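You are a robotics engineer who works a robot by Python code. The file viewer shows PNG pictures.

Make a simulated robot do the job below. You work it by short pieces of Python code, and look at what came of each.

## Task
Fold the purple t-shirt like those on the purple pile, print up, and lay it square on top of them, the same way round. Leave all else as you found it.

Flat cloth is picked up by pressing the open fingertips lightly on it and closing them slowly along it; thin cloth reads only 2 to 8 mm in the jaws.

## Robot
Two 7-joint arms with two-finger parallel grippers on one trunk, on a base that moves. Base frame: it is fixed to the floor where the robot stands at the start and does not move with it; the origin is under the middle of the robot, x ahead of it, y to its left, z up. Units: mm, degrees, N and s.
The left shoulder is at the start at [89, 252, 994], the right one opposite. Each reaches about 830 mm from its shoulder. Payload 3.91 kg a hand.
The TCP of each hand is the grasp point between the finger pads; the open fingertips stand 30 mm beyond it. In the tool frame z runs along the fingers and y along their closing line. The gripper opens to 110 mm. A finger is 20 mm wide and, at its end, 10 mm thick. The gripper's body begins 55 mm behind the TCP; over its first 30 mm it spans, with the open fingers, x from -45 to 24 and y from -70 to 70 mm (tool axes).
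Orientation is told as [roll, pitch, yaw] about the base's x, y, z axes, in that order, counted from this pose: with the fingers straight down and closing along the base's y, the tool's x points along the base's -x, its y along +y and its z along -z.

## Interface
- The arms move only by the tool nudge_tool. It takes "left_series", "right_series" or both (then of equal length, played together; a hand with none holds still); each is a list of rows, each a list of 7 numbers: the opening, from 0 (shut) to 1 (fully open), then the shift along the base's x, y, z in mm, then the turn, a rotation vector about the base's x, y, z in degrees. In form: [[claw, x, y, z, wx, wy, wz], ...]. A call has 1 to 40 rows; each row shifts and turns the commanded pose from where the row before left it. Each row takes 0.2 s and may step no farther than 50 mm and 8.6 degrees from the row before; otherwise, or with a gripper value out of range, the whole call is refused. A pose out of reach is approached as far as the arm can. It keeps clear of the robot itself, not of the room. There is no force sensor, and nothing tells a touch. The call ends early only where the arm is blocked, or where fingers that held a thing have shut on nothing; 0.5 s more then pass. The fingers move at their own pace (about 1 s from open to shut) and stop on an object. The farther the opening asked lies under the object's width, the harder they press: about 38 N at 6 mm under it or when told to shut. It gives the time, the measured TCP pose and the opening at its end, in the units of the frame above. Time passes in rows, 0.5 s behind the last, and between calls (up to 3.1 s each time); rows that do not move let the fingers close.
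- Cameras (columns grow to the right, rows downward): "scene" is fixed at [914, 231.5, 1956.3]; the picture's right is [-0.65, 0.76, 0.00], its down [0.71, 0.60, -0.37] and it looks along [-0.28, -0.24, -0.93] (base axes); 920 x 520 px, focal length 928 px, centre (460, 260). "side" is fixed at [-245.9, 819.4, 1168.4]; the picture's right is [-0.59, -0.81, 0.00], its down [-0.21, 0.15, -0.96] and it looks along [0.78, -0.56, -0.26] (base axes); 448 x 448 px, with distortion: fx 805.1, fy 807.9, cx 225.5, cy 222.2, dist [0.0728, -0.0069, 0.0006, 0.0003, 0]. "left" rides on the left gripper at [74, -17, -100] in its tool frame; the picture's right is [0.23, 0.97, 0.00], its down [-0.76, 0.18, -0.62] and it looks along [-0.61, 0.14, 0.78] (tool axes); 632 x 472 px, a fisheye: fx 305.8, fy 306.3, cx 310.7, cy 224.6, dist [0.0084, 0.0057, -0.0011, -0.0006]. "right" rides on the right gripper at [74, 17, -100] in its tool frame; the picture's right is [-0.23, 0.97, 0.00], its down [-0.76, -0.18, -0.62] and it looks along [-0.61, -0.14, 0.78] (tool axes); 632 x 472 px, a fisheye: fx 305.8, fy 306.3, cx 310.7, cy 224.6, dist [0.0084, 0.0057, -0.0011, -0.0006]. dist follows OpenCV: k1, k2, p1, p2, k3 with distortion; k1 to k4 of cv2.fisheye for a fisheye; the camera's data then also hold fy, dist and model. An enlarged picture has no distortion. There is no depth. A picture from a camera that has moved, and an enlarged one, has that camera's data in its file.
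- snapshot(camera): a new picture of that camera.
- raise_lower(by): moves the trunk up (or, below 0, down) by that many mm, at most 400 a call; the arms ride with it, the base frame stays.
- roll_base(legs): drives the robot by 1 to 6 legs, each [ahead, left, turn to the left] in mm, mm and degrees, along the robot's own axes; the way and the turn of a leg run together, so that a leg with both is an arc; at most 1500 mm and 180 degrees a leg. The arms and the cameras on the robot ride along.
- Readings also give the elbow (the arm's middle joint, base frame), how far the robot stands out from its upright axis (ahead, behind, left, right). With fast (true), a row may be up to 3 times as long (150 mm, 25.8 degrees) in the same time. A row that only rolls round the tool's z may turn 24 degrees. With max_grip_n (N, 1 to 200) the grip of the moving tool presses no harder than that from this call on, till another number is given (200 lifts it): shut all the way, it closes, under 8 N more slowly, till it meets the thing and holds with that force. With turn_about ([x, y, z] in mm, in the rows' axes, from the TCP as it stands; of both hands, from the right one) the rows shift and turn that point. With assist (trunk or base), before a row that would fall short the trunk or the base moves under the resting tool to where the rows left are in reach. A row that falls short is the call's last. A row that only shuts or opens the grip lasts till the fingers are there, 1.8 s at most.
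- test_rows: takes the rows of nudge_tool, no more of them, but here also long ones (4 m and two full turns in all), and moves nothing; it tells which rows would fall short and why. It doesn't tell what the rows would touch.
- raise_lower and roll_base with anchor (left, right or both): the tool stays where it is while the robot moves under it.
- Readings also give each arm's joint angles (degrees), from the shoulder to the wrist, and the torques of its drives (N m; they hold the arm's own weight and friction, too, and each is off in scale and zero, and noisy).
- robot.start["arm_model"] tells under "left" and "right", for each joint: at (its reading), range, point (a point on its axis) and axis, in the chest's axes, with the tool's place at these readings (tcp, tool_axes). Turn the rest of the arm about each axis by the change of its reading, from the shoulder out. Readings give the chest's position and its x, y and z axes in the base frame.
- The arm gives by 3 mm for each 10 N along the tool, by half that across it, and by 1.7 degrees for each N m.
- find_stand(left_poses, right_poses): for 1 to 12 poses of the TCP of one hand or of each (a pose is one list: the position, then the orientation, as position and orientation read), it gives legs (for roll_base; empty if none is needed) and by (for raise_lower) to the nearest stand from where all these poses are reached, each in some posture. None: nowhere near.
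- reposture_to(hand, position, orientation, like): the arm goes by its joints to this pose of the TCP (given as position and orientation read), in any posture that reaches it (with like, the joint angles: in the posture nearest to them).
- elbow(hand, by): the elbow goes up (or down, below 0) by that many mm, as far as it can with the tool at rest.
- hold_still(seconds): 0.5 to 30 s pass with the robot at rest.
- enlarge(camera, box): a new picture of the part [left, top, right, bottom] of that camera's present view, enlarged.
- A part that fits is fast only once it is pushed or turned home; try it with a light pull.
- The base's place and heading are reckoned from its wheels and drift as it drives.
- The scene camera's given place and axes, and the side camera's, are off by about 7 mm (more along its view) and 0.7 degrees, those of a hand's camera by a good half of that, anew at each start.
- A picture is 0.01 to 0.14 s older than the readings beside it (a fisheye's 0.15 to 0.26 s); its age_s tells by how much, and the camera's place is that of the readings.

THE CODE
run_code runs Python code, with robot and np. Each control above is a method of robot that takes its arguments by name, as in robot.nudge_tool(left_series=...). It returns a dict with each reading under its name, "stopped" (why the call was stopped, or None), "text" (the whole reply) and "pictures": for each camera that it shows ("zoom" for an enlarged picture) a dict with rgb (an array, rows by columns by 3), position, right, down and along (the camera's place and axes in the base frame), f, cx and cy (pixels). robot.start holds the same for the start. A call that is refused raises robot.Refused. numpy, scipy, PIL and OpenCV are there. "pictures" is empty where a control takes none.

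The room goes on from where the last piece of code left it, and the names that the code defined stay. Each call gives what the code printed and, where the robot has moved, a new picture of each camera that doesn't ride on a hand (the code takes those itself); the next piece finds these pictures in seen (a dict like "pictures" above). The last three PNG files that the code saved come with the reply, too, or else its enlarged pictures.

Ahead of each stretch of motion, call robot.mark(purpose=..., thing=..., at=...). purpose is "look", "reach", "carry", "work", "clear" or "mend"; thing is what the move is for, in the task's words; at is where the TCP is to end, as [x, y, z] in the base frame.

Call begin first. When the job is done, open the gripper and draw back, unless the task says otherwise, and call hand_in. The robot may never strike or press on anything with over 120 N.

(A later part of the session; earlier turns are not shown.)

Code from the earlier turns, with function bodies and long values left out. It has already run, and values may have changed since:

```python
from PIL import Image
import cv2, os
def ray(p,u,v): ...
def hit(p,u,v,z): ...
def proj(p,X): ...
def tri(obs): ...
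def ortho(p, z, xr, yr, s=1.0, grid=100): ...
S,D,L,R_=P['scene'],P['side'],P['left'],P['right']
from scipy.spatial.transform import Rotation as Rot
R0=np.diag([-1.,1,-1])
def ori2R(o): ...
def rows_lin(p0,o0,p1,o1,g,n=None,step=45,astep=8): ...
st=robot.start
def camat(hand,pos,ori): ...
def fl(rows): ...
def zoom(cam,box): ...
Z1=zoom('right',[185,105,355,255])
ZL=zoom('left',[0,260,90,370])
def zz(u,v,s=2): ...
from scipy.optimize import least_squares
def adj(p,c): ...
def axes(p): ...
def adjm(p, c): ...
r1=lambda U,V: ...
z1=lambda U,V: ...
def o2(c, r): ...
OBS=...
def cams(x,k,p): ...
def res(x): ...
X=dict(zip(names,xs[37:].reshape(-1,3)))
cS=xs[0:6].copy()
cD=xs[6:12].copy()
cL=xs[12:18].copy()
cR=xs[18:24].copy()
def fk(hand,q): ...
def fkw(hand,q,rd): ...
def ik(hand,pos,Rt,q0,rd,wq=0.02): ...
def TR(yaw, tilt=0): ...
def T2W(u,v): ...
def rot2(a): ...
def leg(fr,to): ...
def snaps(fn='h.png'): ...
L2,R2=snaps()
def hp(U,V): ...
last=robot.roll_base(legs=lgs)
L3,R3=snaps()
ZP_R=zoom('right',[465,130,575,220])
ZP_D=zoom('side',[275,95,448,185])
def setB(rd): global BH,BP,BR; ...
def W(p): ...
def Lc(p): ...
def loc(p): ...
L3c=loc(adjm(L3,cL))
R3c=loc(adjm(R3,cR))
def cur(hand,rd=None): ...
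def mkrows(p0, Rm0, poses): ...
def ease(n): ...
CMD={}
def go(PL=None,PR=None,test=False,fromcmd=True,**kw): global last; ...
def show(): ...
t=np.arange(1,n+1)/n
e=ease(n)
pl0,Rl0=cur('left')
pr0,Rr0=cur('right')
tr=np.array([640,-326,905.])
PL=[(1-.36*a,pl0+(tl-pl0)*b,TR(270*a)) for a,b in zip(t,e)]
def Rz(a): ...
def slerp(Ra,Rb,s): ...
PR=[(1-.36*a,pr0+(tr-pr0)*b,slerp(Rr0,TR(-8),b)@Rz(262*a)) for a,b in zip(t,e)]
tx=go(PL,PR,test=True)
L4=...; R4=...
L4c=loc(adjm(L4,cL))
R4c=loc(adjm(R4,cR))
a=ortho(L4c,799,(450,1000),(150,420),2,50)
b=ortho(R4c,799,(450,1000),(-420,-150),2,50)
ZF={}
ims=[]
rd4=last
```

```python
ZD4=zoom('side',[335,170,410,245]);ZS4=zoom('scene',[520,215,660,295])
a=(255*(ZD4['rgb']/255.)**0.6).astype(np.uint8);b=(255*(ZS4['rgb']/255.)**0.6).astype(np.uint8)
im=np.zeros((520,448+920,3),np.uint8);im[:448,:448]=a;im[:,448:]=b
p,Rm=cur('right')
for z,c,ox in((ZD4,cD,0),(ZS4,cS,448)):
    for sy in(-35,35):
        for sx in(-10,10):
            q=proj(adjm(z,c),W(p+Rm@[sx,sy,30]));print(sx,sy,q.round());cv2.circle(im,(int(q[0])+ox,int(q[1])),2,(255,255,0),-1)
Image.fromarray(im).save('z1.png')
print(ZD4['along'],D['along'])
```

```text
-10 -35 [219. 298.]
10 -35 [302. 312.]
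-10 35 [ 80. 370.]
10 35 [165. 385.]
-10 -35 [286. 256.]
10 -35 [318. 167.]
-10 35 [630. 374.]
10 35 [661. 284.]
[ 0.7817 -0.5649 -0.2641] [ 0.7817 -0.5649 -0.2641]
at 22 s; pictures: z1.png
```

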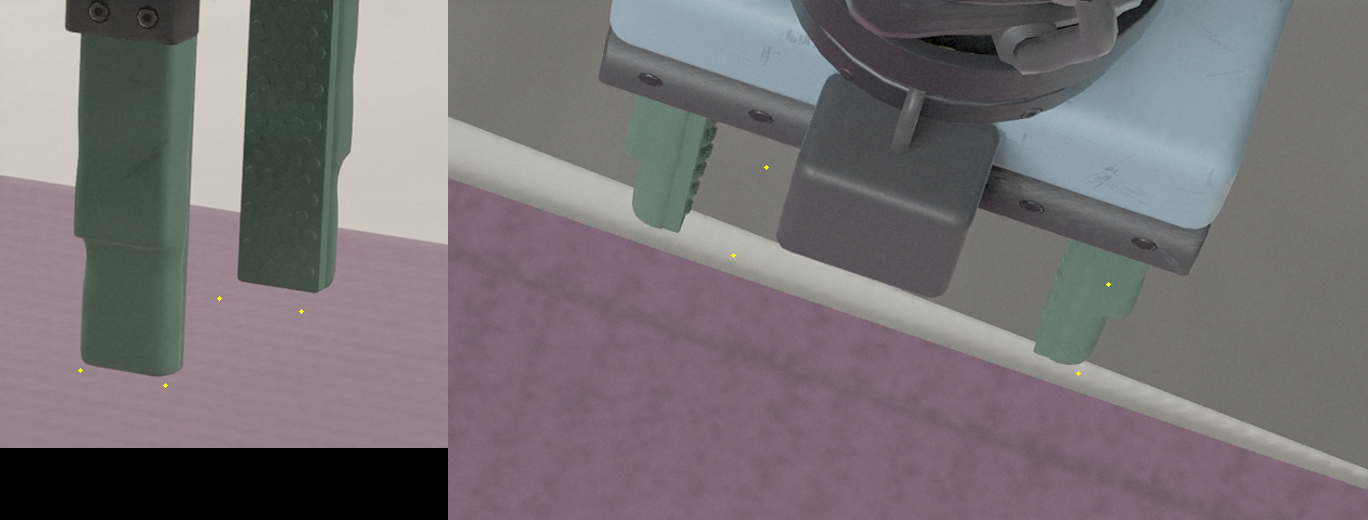

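```python
# general bundle adjustment: views = (kind, stand, poseid, picture, tcp_world, obs)
rd3pos={'left':np.array([950.4,376.7,1024.1]),'right':np.array([407.1,22.7,1219.0])}
V=[]
for k,p,o in OBS:
    if k in'SD':V.append((k,None,None,p,None,dict(o)))
    elif k=='L':V.append(('left',0,'L0',p,np.array(st['left_position']),dict(o)))
    elif k=='R0':V.append(('right',0,'R0',p,np.array(st['right_position']),dict(o)))
    else:V.append(('right',0,'R1',p,np.array([658.2,-399,1218.4]),dict(o)))
V[0][5]['hemL']=(668,293)
V+=[('left',1,'L0',L2,np.array([330.1,279.4,1024.6]),{'hemL':hp(490,417),'apL':hp(151,328),'siL':hp(137,356),'soL':hp(45,387)}),
('right',1,'R1',R2,np.array([-199.6,-95.1,1219.7]),{'hemR':hp(1033-948,580),'NR':hp(1150-948,393)}),
('left',2,'L0',L3,rd3pos['left'],{'nL':hp(405,342),'shL':hp(419,481),'apL':hp(708,584),'siL':hp(729,646),'hemR':hp(906,281)}),
('right',2,'R1',R3,rd3pos['right'],{'hemR':hp(1345-948,559),'apR':hp(1093-948,612),'siR':hp(1106-948,587),'soR':hp(1059-948,565),'NR':hp(1320-948,360)}),
('right',2,'R1',ZP_R,rd3pos['right'],{'p1':(632-371,632-360),'p2':(632-178,632-393),'p3':(632-384,632-381),'p4':(632-189,632-420),'p5':(632-391,632-398),'p6':(632-207,632-429),'pfs':(632-127,632-364),'pns':(632-472,632-306),'pred':(632-398,632-241)}),
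('D',None,None,ZP_D,None,{k:((u-632)*448/632,v*448/632) for k,(u,v) in {'p2':(688,299),'p4':(686,332),'p6':(689,358),'p1':(857,329),'p5':(862,391),'pfs':(659,264),'pred':(932,268)}.items()}),
('right',0,'R1',Z1,np.array([658.2,-399,1218.4]),{'pfs':z1(101,470),'pns':z1(440,797),'pred':z1(568,482)}),
('left',0,'L0',ZL,np.array(st['left_position']),{'pfs':(268,384)}),
('left',2,'L4',L4,np.array(rd4['left_position']),{'nL':hp(334,597),'nR':hp(111,491),'shL':hp(655,538),'shR':hp(62,369)}),
('right',2,'R4',R4,np.array(rd4['right_position']),{'hemL':hp(1196-948,581),'hemR':hp(1876-948,388)})]
TIP={'left':[(ZF['left',0],(10,-1),(329,222)),(ZF['left',0],(-10,-1),(228,454)),(ZF['left',1],(10,1),(1069-632,245))],
'right':[(ZF['right',0],(10,-1),(210,853-632)),(ZF['right',1],(10,1),(968-632,848-632)),(ZF['right',1],(-10,1),(1071-632,1068-632))]}
# find sign of y for each tip by nearest prediction
for h in TIP:
    Rw=ori2R(rd4[h+'_orientation']).as_matrix()@R0;pw_=np.array(rd4[h+'_position']);new=[]
    for z,(sx,_),uv in TIP[h]:
        sy=min((-1,1),key=lambda s:np.linalg.norm(proj(z,pw_+Rw@[sx,35*s,30])-uv));new.append((z,(sx,sy),uv))
    TIP[h]=new
FIX=[('D',ZD4,(-10,-1),(237,280)),('D',ZD4,(10,-1),(319,294)),('S',ZS4,(-10,-1),(680-448,233)),('S',ZS4,(-10,1),(1034-448,352))]
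names=sorted({n for v in V for n in v[5]})
poseids=sorted({v[2] for v in V if v[2]})
SP={1:np.array([-73.2,663.6,0]),2:np.array([563.6,776.9,0])}
def unpack(x):
    d={};i=0
    for k in['S','D','left','right']+poseids:d[k]=x[i:i+6];i+=6
    for s in(1,2):d[s]=x[i:i+3];i+=3
    d['zt']=x[i];d['tip']=x[i+1:i+3];i+=3
    d['X']=dict(zip(names,x[i:].reshape(-1,3)));return d
def rigid(p,M,c,t):
    q=dict(p);q['position']=M@(np.array(p['position'])-c)+c+t
    for k in('right','down','along'):q[k]=M@np.array(p[k])
    return q
def toolM(d,pid,stand):
    M=Rot.from_rotvec(d[pid][3:],degrees=True).as_matrix();t=d[pid][:3]
    H=Rz({0:0,1:-68.2,2:-70.6}[stand]);return H@M@H.T,H@t
def vcam(d,k,stand,pid,p,tcp):
    q=adjm(p,d[k])
    if pid:
        M,t=toolM(d,pid,stand);q=rigid(q,M,tcp,t)
        if stand:q=rigid(q,Rz(d[stand][2]),SP[stand],np.r_[d[stand][:2],0])
    return q
def truept(d,pid,stand,tcp,pt):
    M,t=toolM(d,pid,stand);q=M@(pt-tcp)+tcp+t
    return Rz(d[stand][2])@(q-SP[stand])+SP[stand]+np.r_[d[stand][:2],0]
def res2(x):
    d=unpack(x);r=[]
    for k in'SD':r+=list(d[k]/np.r_[[5]*3,[.45]*3])
    for k in('left','right'):r+=list(d[k]/np.r_[[3]*3,[.3]*3])
    for k in poseids:r+=list(d[k]/np.r_[[2.3]*3,[.25]*3])
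    for s in(1,2):r+=list(d[s]/[15,15,1])
    r+=list(d['tip']/[.7,1])
    for k,stand,pid,p,tcp,o in V:
        q=vcam(d,k,stand,pid,p,tcp);s=1.0 if p['f']<1000 else 2.5
        for n,uv in o.items(): r+=list((proj(q,d['X'][n])-uv)/(s*(3 if n in('pred','pns') else 1)))
    for h in TIP:
        Rw=ori2R(rd4[h+'_orientation']).as_matrix()@R0;pw_=np.array(rd4[h+'_position'])
        for z,(sx,sy),uv in TIP[h]: r+=list((proj(adjm(z,d[h]),pw_+Rw@[sx,(35+d['tip'][0])*sy,30+d['tip'][1]])-uv)/5)
    for k,z,(sx,sy),uv in FIX:
        r+=list((proj(adjm(z,d[k]),truept(d,'R4',2,pw_,pw_+Rw@[sx,(35+d['tip'][0])*sy,30+d['tip'][1]]))-uv)/3)
    Xx=d['X']
    for n in names:
        if n in('NL','NR','FR'): r.append((Xx[n][2]-d['zt'])/.3)
        elif n[0]!='p': r.append((Xx[n][2]-d['zt']-3)/1.5)
    r.append(np.dot(Xx['NL']-Xx['NR'],Xx['FR']-Xx['NR'])/1630)
    return np.array(r)
Xi=dict(X);Xi.update(pfs=[1326,-494,846],pns=[1059,-540,843],pred=[1198,-655,855])
x0=np.r_[np.zeros(6*(4+len(poseids))+6),797,0,0,np.concatenate([Xi[n] for n in names])]
sol=least_squares(res2,x0,loss='soft_l1');dd=unpack(sol.x);print(sol.cost)
for k,v in dd.items():
    if k!='X':print(k,np.round(v,2))
for n in names:print(n,dd['X'][n].round(1))
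def told(pid,hand,Xw):
    tcp=np.array(rd4[hand+'_position']);q=np.array(Xw,float)
    for _ in range(5):q=q+(Xw-truept(dd,pid,2,tcp,q))
    return Lc(q)
for n in('nL','nR','shL','shR'):print('left told',n,told('L4','left',dd['X'][n]).round(1))
for n in('hemL','hemR'):print('right told',n,told('R4','right',dd['X'][n]).round(1))
```

```text
41.85376725172114
S [-0.88 -2.5   0.67  0.43 -0.02  0.59]
D [ 5.62  3.99  5.69 -0.14  0.24 -0.07]
left [ 3.63 -1.75  1.33 -0.05  0.13  0.05]
right [ 1.53 -4.11 -4.66  0.02 -0.1   0.61]
L0 [-0.03  0.72 -2.5  -0.01 -0.05  0.11]
L4 [ 0.57  4.27 -2.81  0.04 -0.01  0.02]
R0 [ 0.3  -0.39  1.95  0.02 -0.32 -0.09]
R1 [-1.31 -0.3   1.19  0.33  0.15 -0.15]
R4 [ 1.11 -0.46  2.63 -0.   -0.19  0.13]
1 [  0.13 -13.83   0.71]
2 [-6.05 -7.09  0.47]
zt 798.49
tip [ 0.85 -0.42]
FR [1482.9 -856.2  798.5]
NL [316.3 455.6 798.5]
NR [  781.6 -1069.9   798.5]
apL [803.8 303.6 801.2]
apR [ 968.1 -169.7  801.4]
hemL [411.1 163.5 801.9]
hemR [ 576.6 -302.9  801.4]
nL [1132.7  235.3  800.6]
nR [1183.3   88.7  801.2]
p1 [1094.1 -484.2  841.4]
p2 [1238.5 -464.8  842.5]
p3 [1091.3 -481.3  821. ]
p4 [1233.2 -457.   823. ]
p5 [1094.  -483.   801.9]
p6 [1239.2 -467.4  802.4]
pfs [1302.2 -492.5  855. ]
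pns [1038.9 -534.3  850. ]
pred [1193.9 -656.   853.3]
shL [1031.   342.4  800.6]
shR [1169.6  -57.7  801.5]
siL [769.6 340.6 803.2]
siR [ 964.7 -218.7  802.5]
soL [869.8 463.9 801.5]
soR [1118.3 -254.6  802.4]
left told nL [697.6 354.8 803.4]
left told nR [852.7 352.6 804. ]
left told shL [562.4 295.6 803.4]
left told shR [985.7 289.9 804.2]
right told hemL [ 519.  -343.1  799.7]
right told hemR [1013.8 -347.1  797.5]
at 22 s; pictures: none, as the robot has not moved
```

```python
def seg(h,p1,R1_=None,n=5,g=None,sm=True):
    p0,Rm0=CMD[h];R1_=Rm0 if R1_ is None else R1_
    ss=ease(n) if sm else np.arange(1,n+1)/n
    return [(g,p0+(np.array(p1,float)-p0)*s,slerp(Rm0,R1_,s)) for s in ss]
def jac(h,rd=None):
    rd=rd or last;q=np.array(rd[h+'_joint angles']);J=[]
    for i in range(7):
        dq=np.zeros(7);dq[i]=.01;J.append(BR.T@(fkw(h,q+dq,rd)[0]-fkw(h,q,rd)[0])/np.radians(.01)/1000)
    return np.array(J)
def force(h,rd0):
    dt=np.array(last[h+'_joint torques'])-rd0[h+'_joint torques']
    return -np.linalg.lstsq(jac(h),dt,rcond=None)[0].round(1)
G=0.64
go(seg('left',[636,298,841],n=5,g=G),seg('right',[627,-326,837],n=5,g=G));rb=last
go(seg('left',[636,298,831],n=3,g=G),seg('right',[627,-326,827],n=3,g=G))
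print(force('left',rb),force('right',rb))
L5,R5=snaps()
```

```text
t 23.6 stopped None {"left joints allow a turn about the tool's z of": [290.0, -60.0], "right joints allow a turn about the tool's z of": [50.0, -290.0]} chest [ 7.2700e+01 -1.0000e+00  1.0064e+03]
  left [636.6 298.2 841.7] gap 70.0 err [0.6 0.2 0.7] [-0.2  0.1 -0.1] q [147.0, 36.0, -121.0, 72.0, -68.0, 78.0, 120.0] tq [13.29, -1.44, 6.16, -2.88, -0.06, 0.07, 0.23]
  right [ 626.4 -326.8  837.1] gap 70.0 err [-0.6 -0.8  0.1] [-0.1 -0.2  0. ] q [139.0, 43.0, -106.0, 76.0, -80.0, 86.0, 121.0] tq [18.08, -3.38, 7.09, -1.45, 0.06, -0.16, -0.02]
t 24.5 stopped None {"left joints allow a turn about the tool's z of": [290.0, -60.0], "right joints allow a turn about the tool's z of": [50.0, -290.0]} chest [ 7.2200e+01 -8.0000e-01  1.0067e+03]
  left [636.5 297.6 835.8] gap 70.0 err [ 0.5 -0.4  4.8] [-0.3 -0.1 -0.1] q [146.0, 36.0, -121.0, 73.0, -68.0, 78.0, 120.0] tq [10.31, -1.53, 4.83, -1.88, 0.12, 0.25, 0.2]
  right [ 626.1 -326.3  829.2] gap 70.0 err [-0.9 -0.3  2.2] [-0.1 -0.2  0. ] q [138.0, 43.0, -106.0, 76.0, -80.0, 85.0, 121.0] tq [16.17, -2.78, 6.39, -1.48, 0.28, 0.14, -0.04]
[1.3 0.6 5. ] [1.1 0.7 2.7]
at 24 s; pictures: scene, side, h.png
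```

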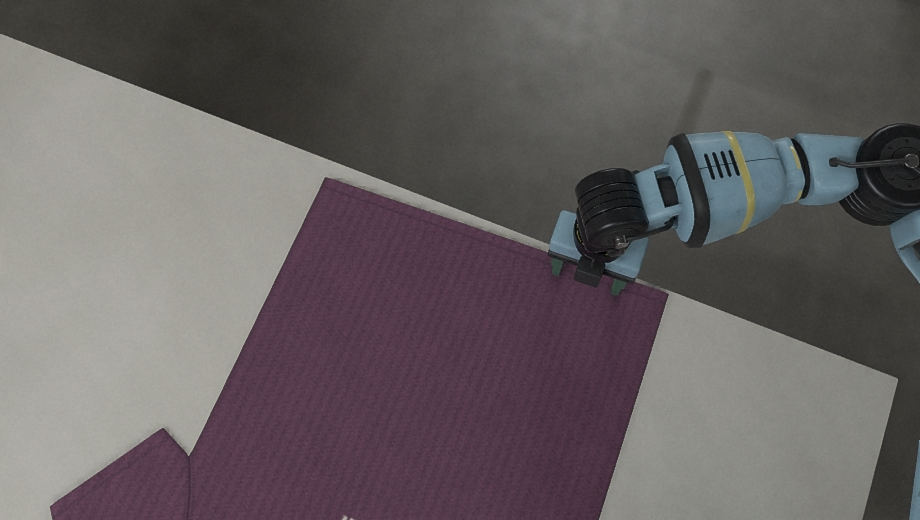

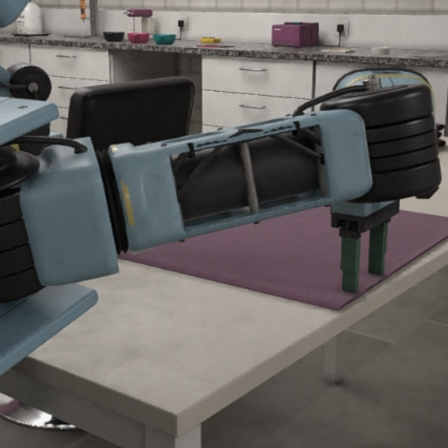

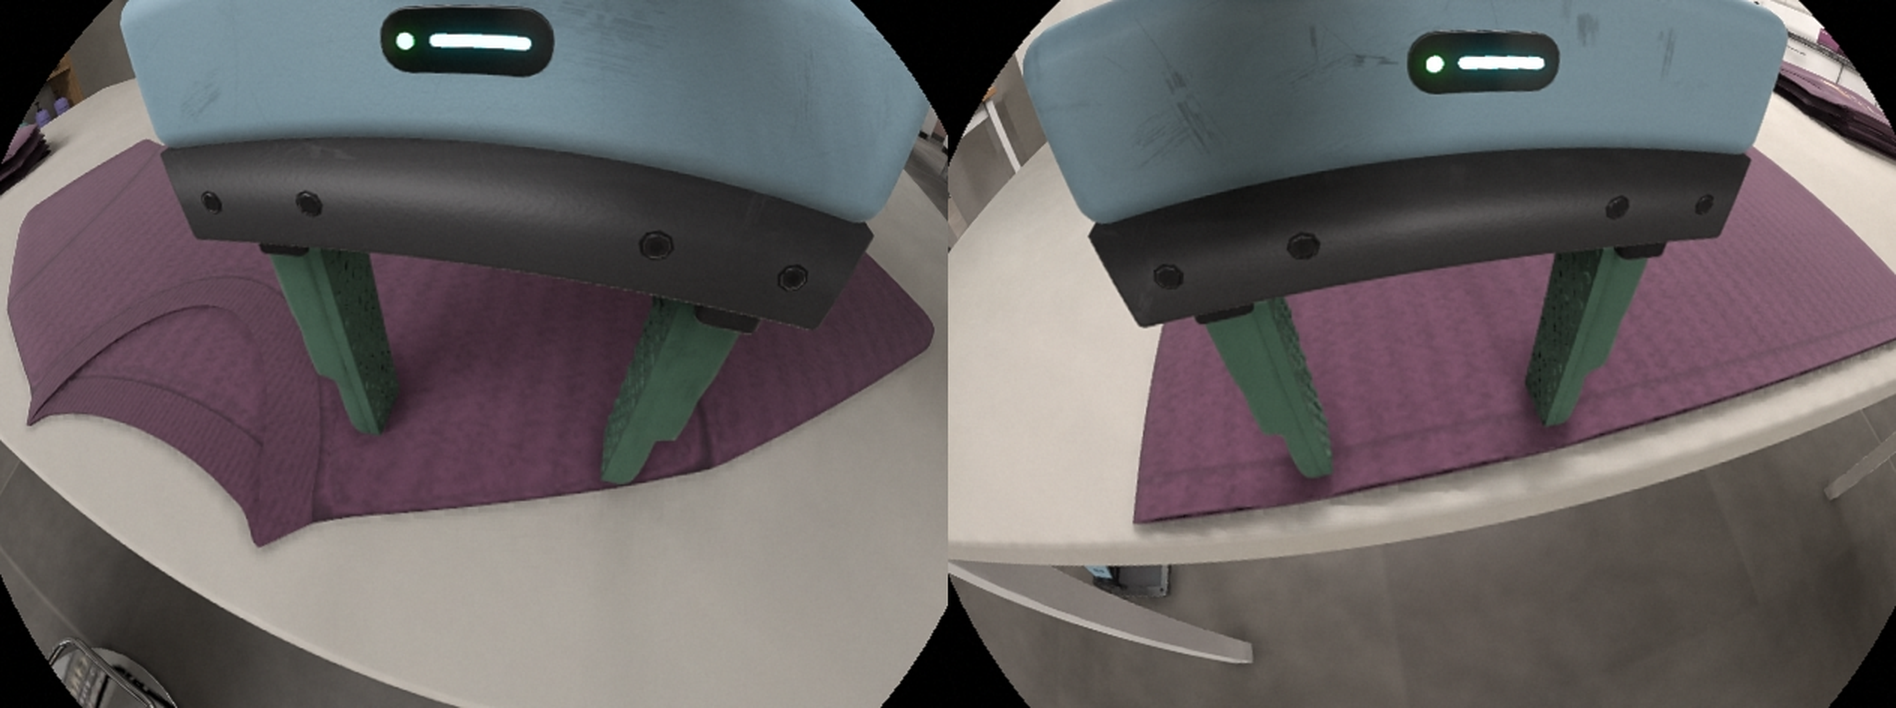

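```python
gs=list(np.linspace(G,0,13)[1:])+[0,0]
go([(g,[636,298,831],CMD['left'][1]) for g in gs],[(g,[627,-326,825],CMD['right'][1]) for g in gs])
print(force('left',rb),force('right',rb))
L6,R6=snaps()
def zs(fn='z1.png',half=70,cl=(304,175),cr=(312,180),gam=.7):
    a=zoom('left',[cl[0]-half,cl[1]-half,cl[0]+half,cl[1]+half]);b=zoom('right',[cr[0]-half,cr[1]-half,cr[0]+half,cr[1]+half])
    im=np.hstack([a['rgb'][::-1,::-1],b['rgb'][::-1,::-1]]);Image.fromarray((255*(im/255.)**gam).astype(np.uint8)).save(fn);return a,b
_=zs()
```

```text
t 34.5 stopped None {"left joints allow a turn about the tool's z of": [290.0, -60.0], "right joints allow a turn about the tool's z of": [50.0, -290.0]} chest [ 7.1900e+01 -8.0000e-01  1.0066e+03]
  left [635.6 297.2 835.7] gap 5.8 err [-0.4 -0.8  4.7] [-0.  -0.3 -0.3] q [147.0, 36.0, -121.0, 73.0, -68.0, 77.0, 120.0] tq [10.68, -0.92, 4.31, -2.04, -0.19, 0.24, 0.25]
  right [ 626.2 -325.6  829.1] gap 6.1 err [-0.8  0.4  4.1] [ 0.1 -0.3 -0.1] q [138.0, 43.0, -105.0, 76.0, -80.0, 85.0, 121.0] tq [15.01, -1.77, 5.11, -1.11, -0.04, 0.0, -0.04]
[ 1.5 -0.9  4.6] [2.1 2.1 4.9]
at 35 s; pictures: scene, side, h.png, z1.png
```

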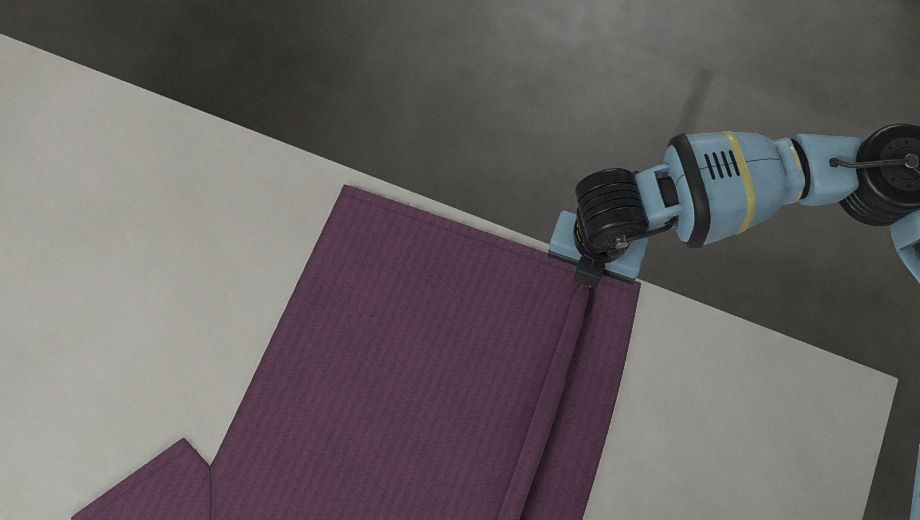

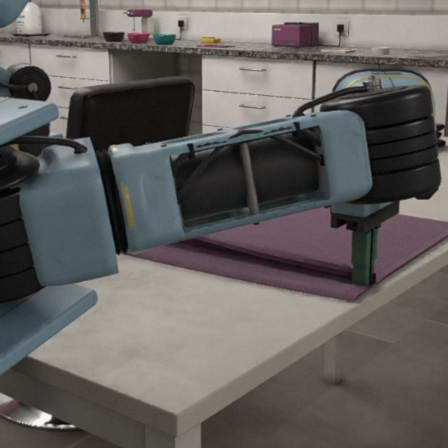

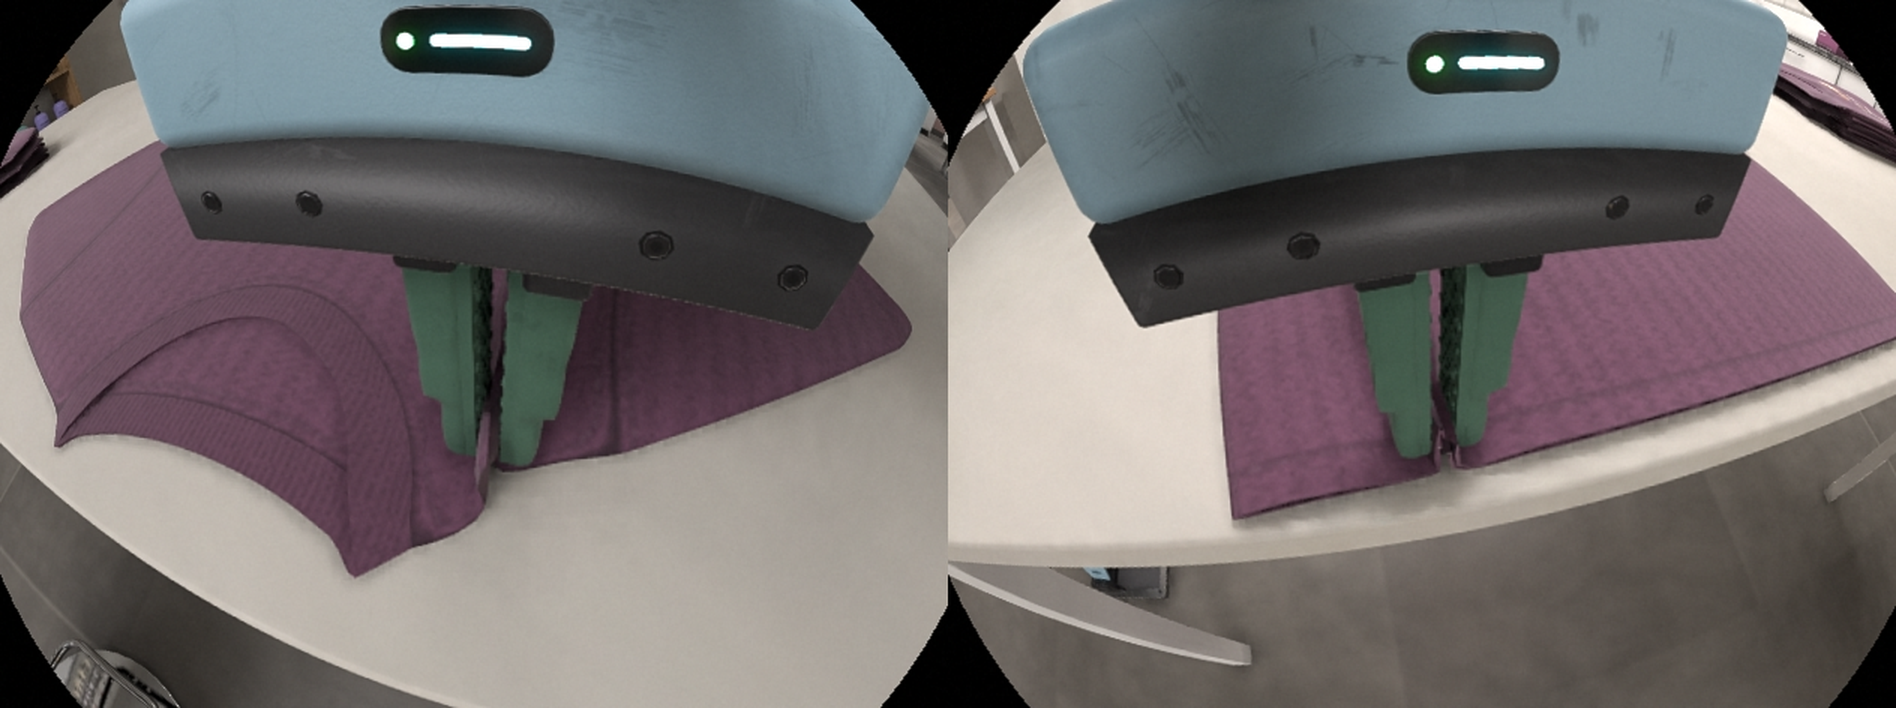

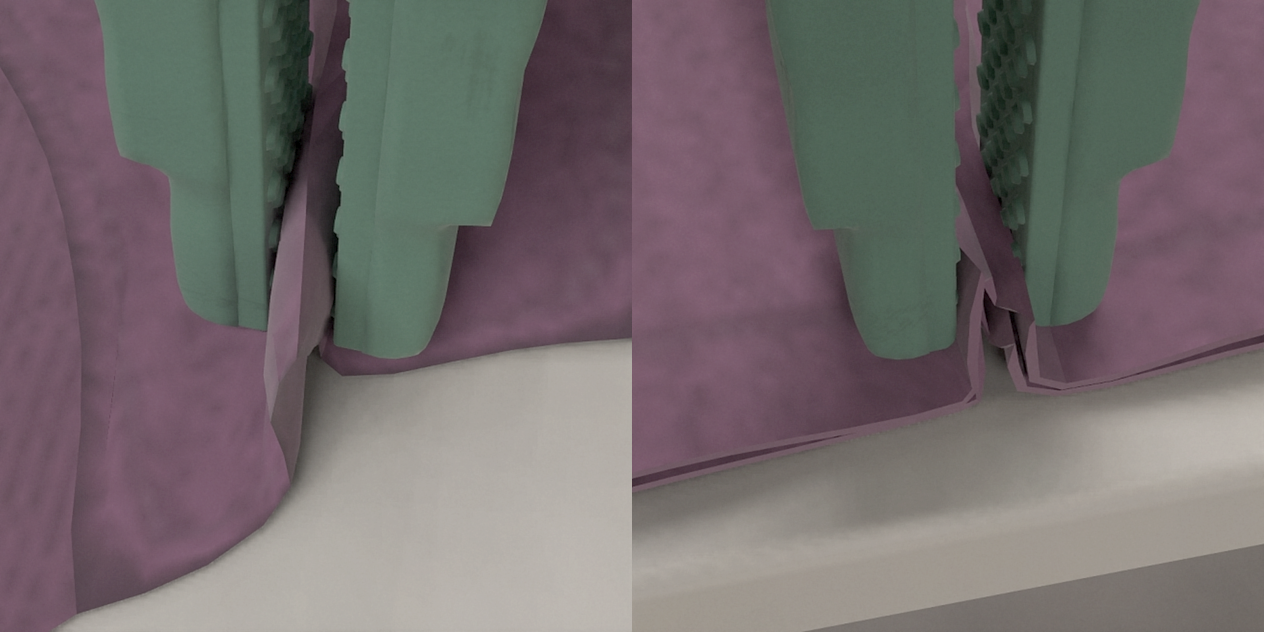

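```python
PL=seg('left',[704,301,1068],TR(-90,12),n=12,g=0);PR=seg('right',[695,-329,1062],TR(90,12),n=12,g=0)
tx=go(PL,PR,test=True);print(tx)
if tx.startswith('every'):
    robot.mark(purpose='work',thing='purple t-shirt',at=W([430,300,840]).tolist())
    go(PL,PR);L7,R7=snaps()
```

```text
every row is in reach
t 37.4 stopped None {"left joints allow a turn about the tool's z of": [270.0, -70.0], "right joints allow a turn about the tool's z of": [70.0, -270.0]} chest [ 7.2800e+01 -7.0000e-01  1.0059e+03]
  left [ 703.3  300.3 1069.1] gap 4.1 err [-0.7 -0.7  1.1] [ 0.3 -0.1 -0.1] q [156.0, 18.0, -113.0, 30.0, -67.0, 96.0, 100.0] tq [14.6, -0.03, 3.12, -2.7, -0.32, -0.24, 0.28]
  right [ 694.5 -328.9 1061.9] gap 5.1 err [-0.5  0.1 -0.1] [-0.4 -0.1  0.2] q [153.0, 25.0, -100.0, 39.0, -79.0, 99.0, 103.0] tq [19.89, -1.53, 4.58, -1.38, -0.26, -0.52, 0.05]
at 38 s; pictures: scene, side, h.png
```

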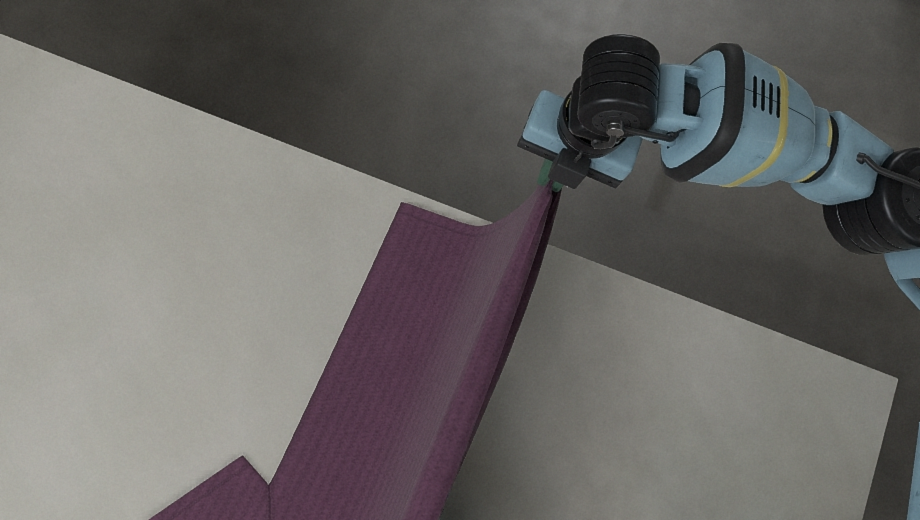

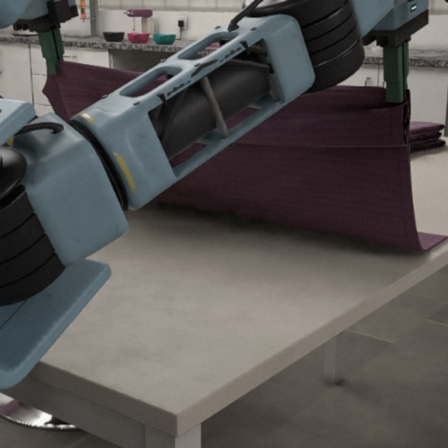

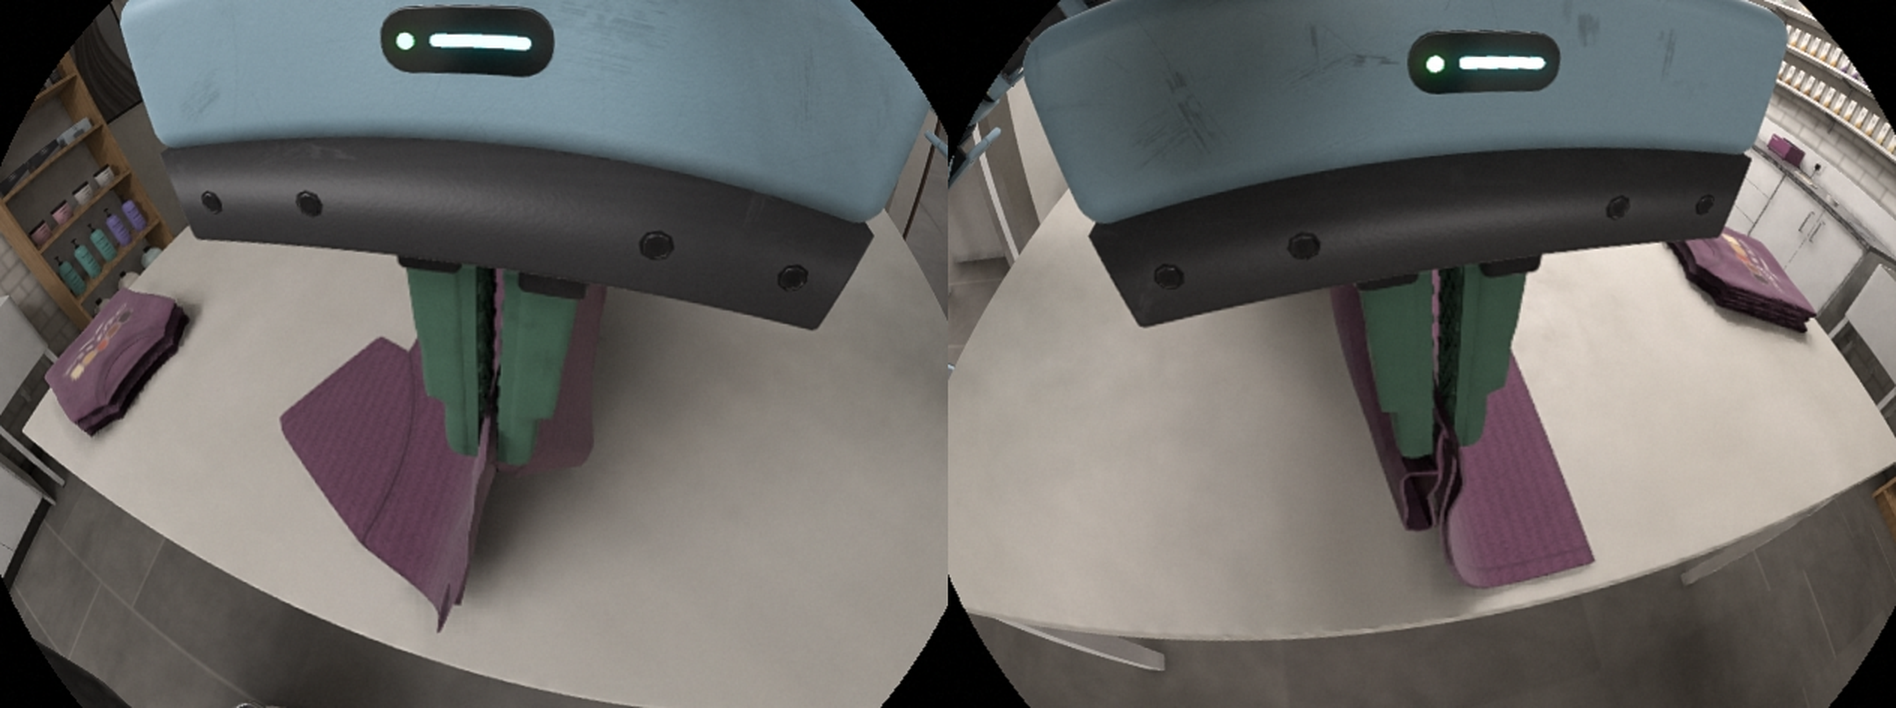

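```python
a,b=zs(half=100,cl=(290,170),cr=(315,160))
z=zoom('side',[20,40,448,270]);Image.fromarray((255*(z['rgb']/255.)**.6).astype(np.uint8)).resize((1344,1344),Image.LANCZOS).save('z2.png');ZD7=z
```

```text
at 38 s; pictures: z1.png, z2.png
```

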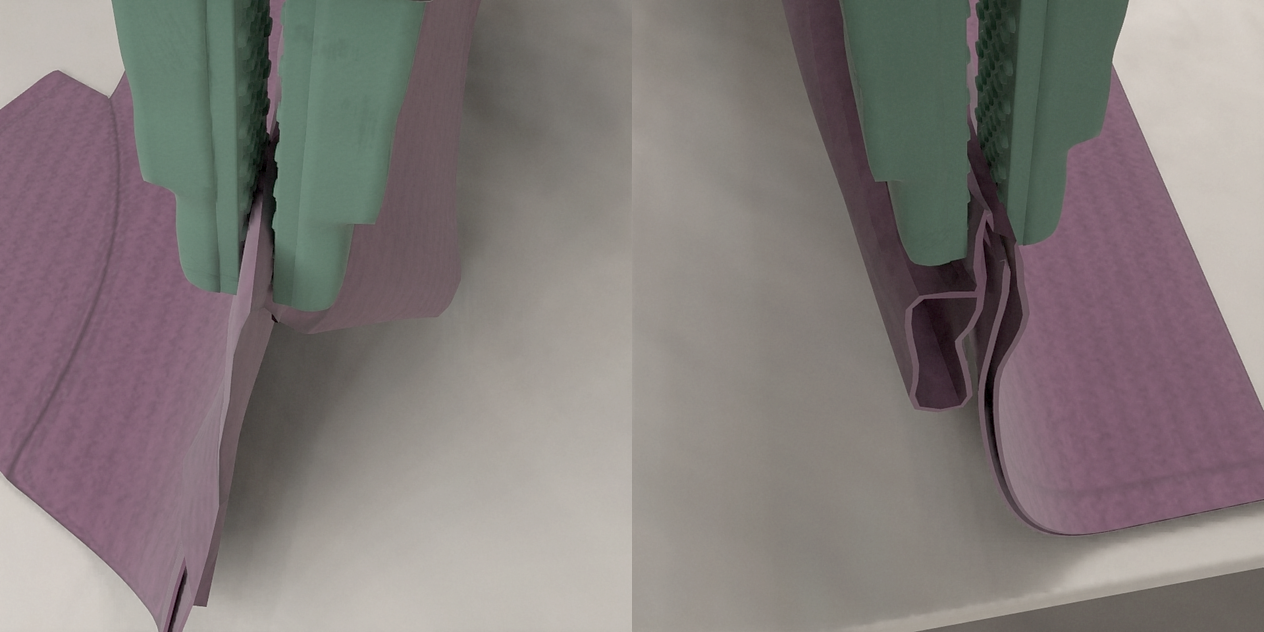

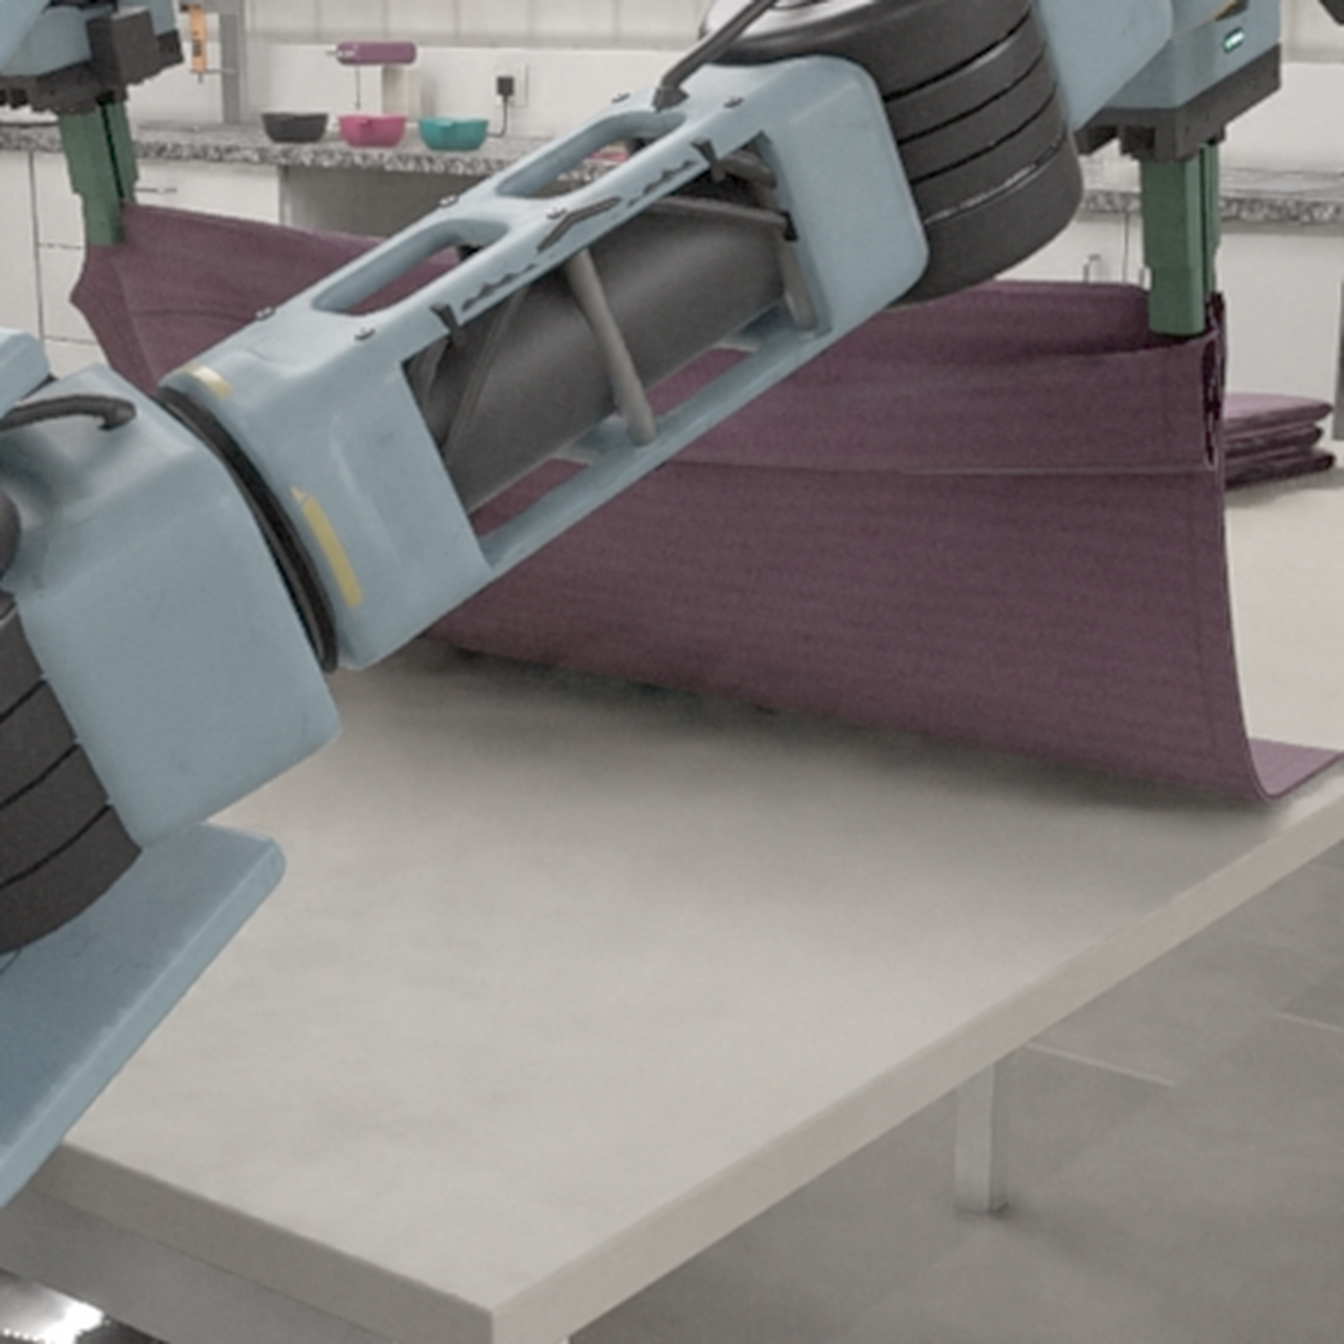

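```python
cL=dd['left'];cR=dd['right'];cS=dd['S'];cD=dd['D']
def hc(p,h): return loc(adjm(p,cL if h=='left' else cR))
L7c=hc(L7,'left');R7c=hc(R7,'right');ac=hc(a,'left')
print('tips',cur('left')[0]+cur('left')[1]@[0,0,30])
for uv in[(440,316),(461,280),(465,100)]:
    o,d=ray(ac,632-uv[0],632-uv[1])
    print(uv,[(o+d*(y-o[1])/d[1]).round().tolist() for y in(200,185,170,100,60)])
print('hemR',hit(R7c,*hp(1594-948,560),799).round(),'soR',hit(L7c,*hp(280,419),803).round(),'siR',hit(L7c,*hp(380,337),803).round())
```

```text
tips [ 709.58319446  300.48839126 1039.76690499]
(440, 316) [[698.0, 200.0, 836.0], [700.0, 185.0, 808.0], [702.0, 170.0, 780.0], [714.0, 100.0, 650.0], [720.0, 60.0, 576.0]]
(461, 280) [[688.0, 200.0, 867.0], [690.0, 185.0, 842.0], [692.0, 170.0, 816.0], [699.0, 100.0, 698.0], [704.0, 60.0, 631.0]]
(465, 100) [[685.0, 200.0, 971.0], [686.0, 185.0, 954.0], [687.0, 170.0, 938.0], [694.0, 100.0, 861.0], [697.0, 60.0, 817.0]]
hemR [ 902. -346.  799.] soR [1051.  166.  803.] siR [965.  31. 803.]
at 38 s; pictures: none, as the robot has not moved
```

```python
from scipy.interpolate import PchipInterpolator
ZT={'left':803.,'right':796.5}   # table height as each arm reckons it
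def tip_path(way,n,off,g=0):
    # way: rows of (x_tip,h_tip,tilt); off: {hand:(dx,y)}
    way=np.array(way,float);s=np.r_[0,np.cumsum(np.linalg.norm(np.diff(way[:,:2],axis=0),axis=1))];f=PchipInterpolator(s/s[-1],way)
    t=np.arange(1,n+1)/n;ss=0.6*t+0.4*t*t*(3-2*t);out=[]
    for h,yaw in(('left',-90),('right',90)):
        PP=[]
        for x,hh,ti in f(ss):
            Rm=TR(yaw,ti);PP.append((g,np.array([x+off[h][0],off[h][1],ZT[h]+hh])-Rm@[0,0,30],Rm))
        out.append(PP)
    return out
off={'left':(0,301),'right':(-9,-329)}
PL,PR=tip_path([(710,236,12),(692,219,12),(655,200,13),(530,80,18),(497,62,19)],16,off)
tx=go(PL,PR,test=True);print(tx)
if tx.startswith('every'):
    go(PL,PR);L8,R8=snaps();a,b=zs(half=100,cl=(320,170),cr=(300,170))
```

```text
every row is in reach
t 41.6 stopped None {"left joints allow a turn about the tool's z of": [320.0, -20.0], "right joints allow a turn about the tool's z of": [20.0, -310.0]} chest [ 7.3000e+01 -7.0000e-01  1.0062e+03]
  left [487.6 300.5 894.1] gap 4.1 err [ 0.4 -0.5  0.7] [-0.   0.1  0.1] q [147.0, 66.0, -99.0, 125.0, -93.0, 84.0, 149.0] tq [8.01, -1.99, 6.78, -1.82, -0.41, 0.14, 0.19]
  right [ 477.6 -329.3  886.7] gap 5.1 err [-0.6 -0.3 -0.2] [-0.3  0.1 -0.1] q [147.0, 72.0, -99.0, 126.0, -94.0, 84.0, 145.0] tq [10.78, -4.74, 7.0, -1.56, -0.48, -0.02, 0.04]
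at 42 s; pictures: scene, side, h.png, z1.png
```

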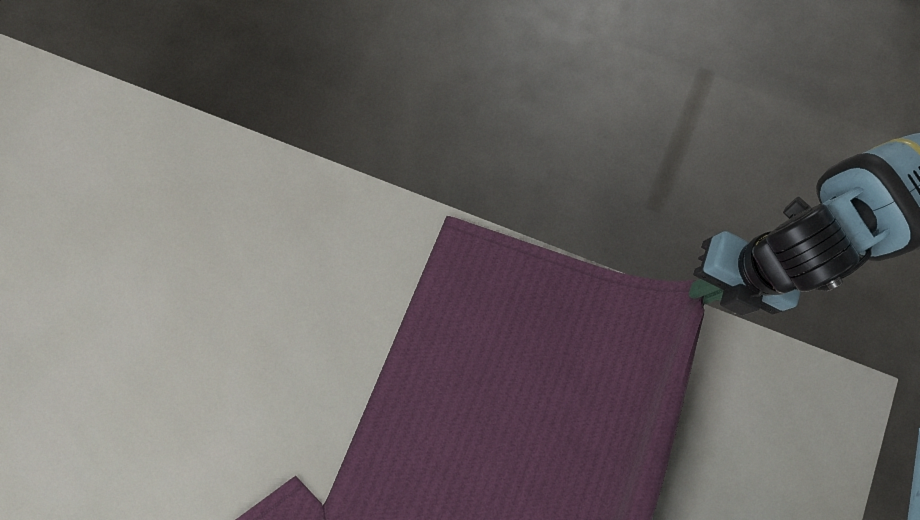

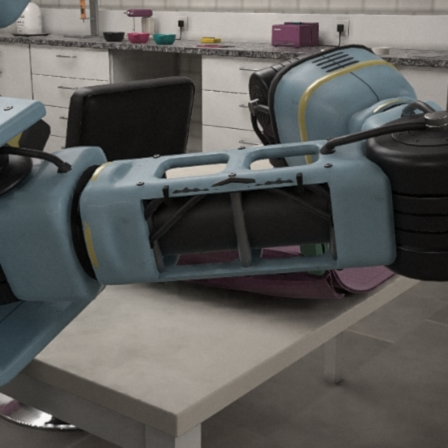

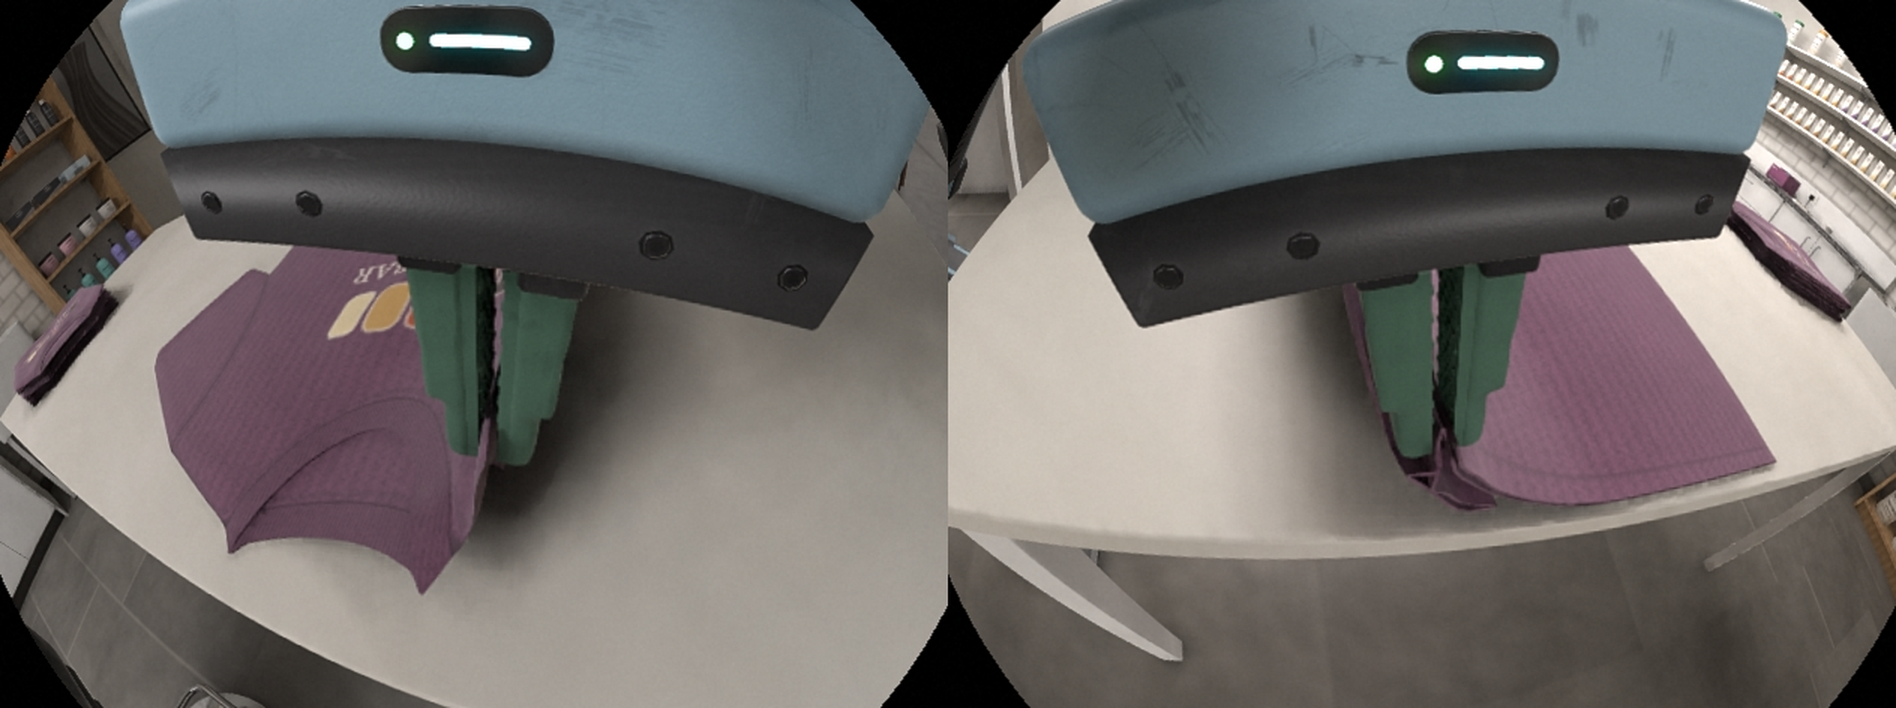

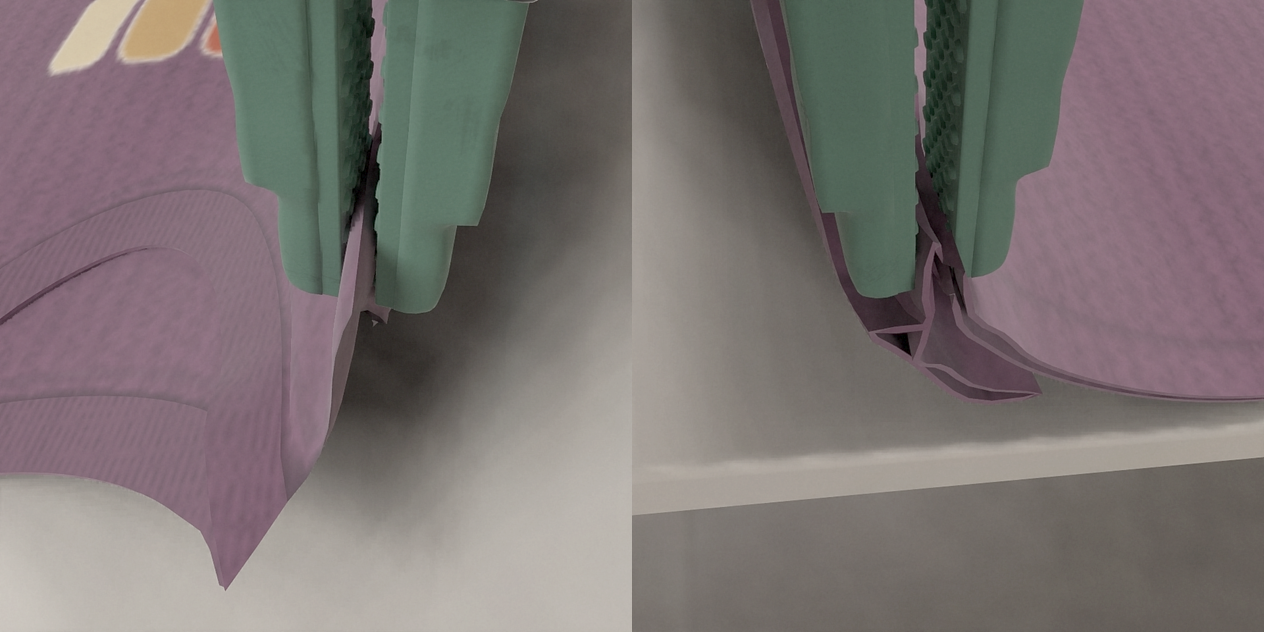

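```python
PL,PR=tip_path([(497,62,19),(462,36,20),(428,13,20)],6,off)
for PP in(PL,PR):
    for i,(g,p,Rm) in enumerate(PP): p[1]+=5*(i+1)/6
tx=go(PL,PR,test=True);print(tx)
if tx.startswith('every'):
    go(PL,PR);L9,R9=snaps();a,b=zs(half=100,cl=(320,170),cr=(300,170))
```

```text
every row is in reach
t 43.5 stopped None {"left joints allow a turn about the tool's z of": [320.0, -10.0], "right joints allow a turn about the tool's z of": [20.0, -320.0]} chest [ 7.2700e+01 -7.0000e-01  1.0063e+03]
  left [417.  305.4 845.1] gap 4.1 err [-0.7 -0.6  0.9] [-0.1 -0.   0.1] q [144.0, 76.0, -103.0, 141.0, -102.0, 81.0, 155.0] tq [5.22, -1.76, 5.82, -1.37, -0.36, 0.14, 0.19]
  right [ 408.1 -324.9  837.8] gap 5.1 err [-0.7 -0.9  0.1] [-0. -0. -0.] q [141.0, 82.0, -101.0, 142.0, -103.0, 81.0, 152.0] tq [8.21, -4.6, 5.77, -1.25, -0.23, 0.1, -0.06]
at 44 s; pictures: scene, side, h.png, z1.png
```

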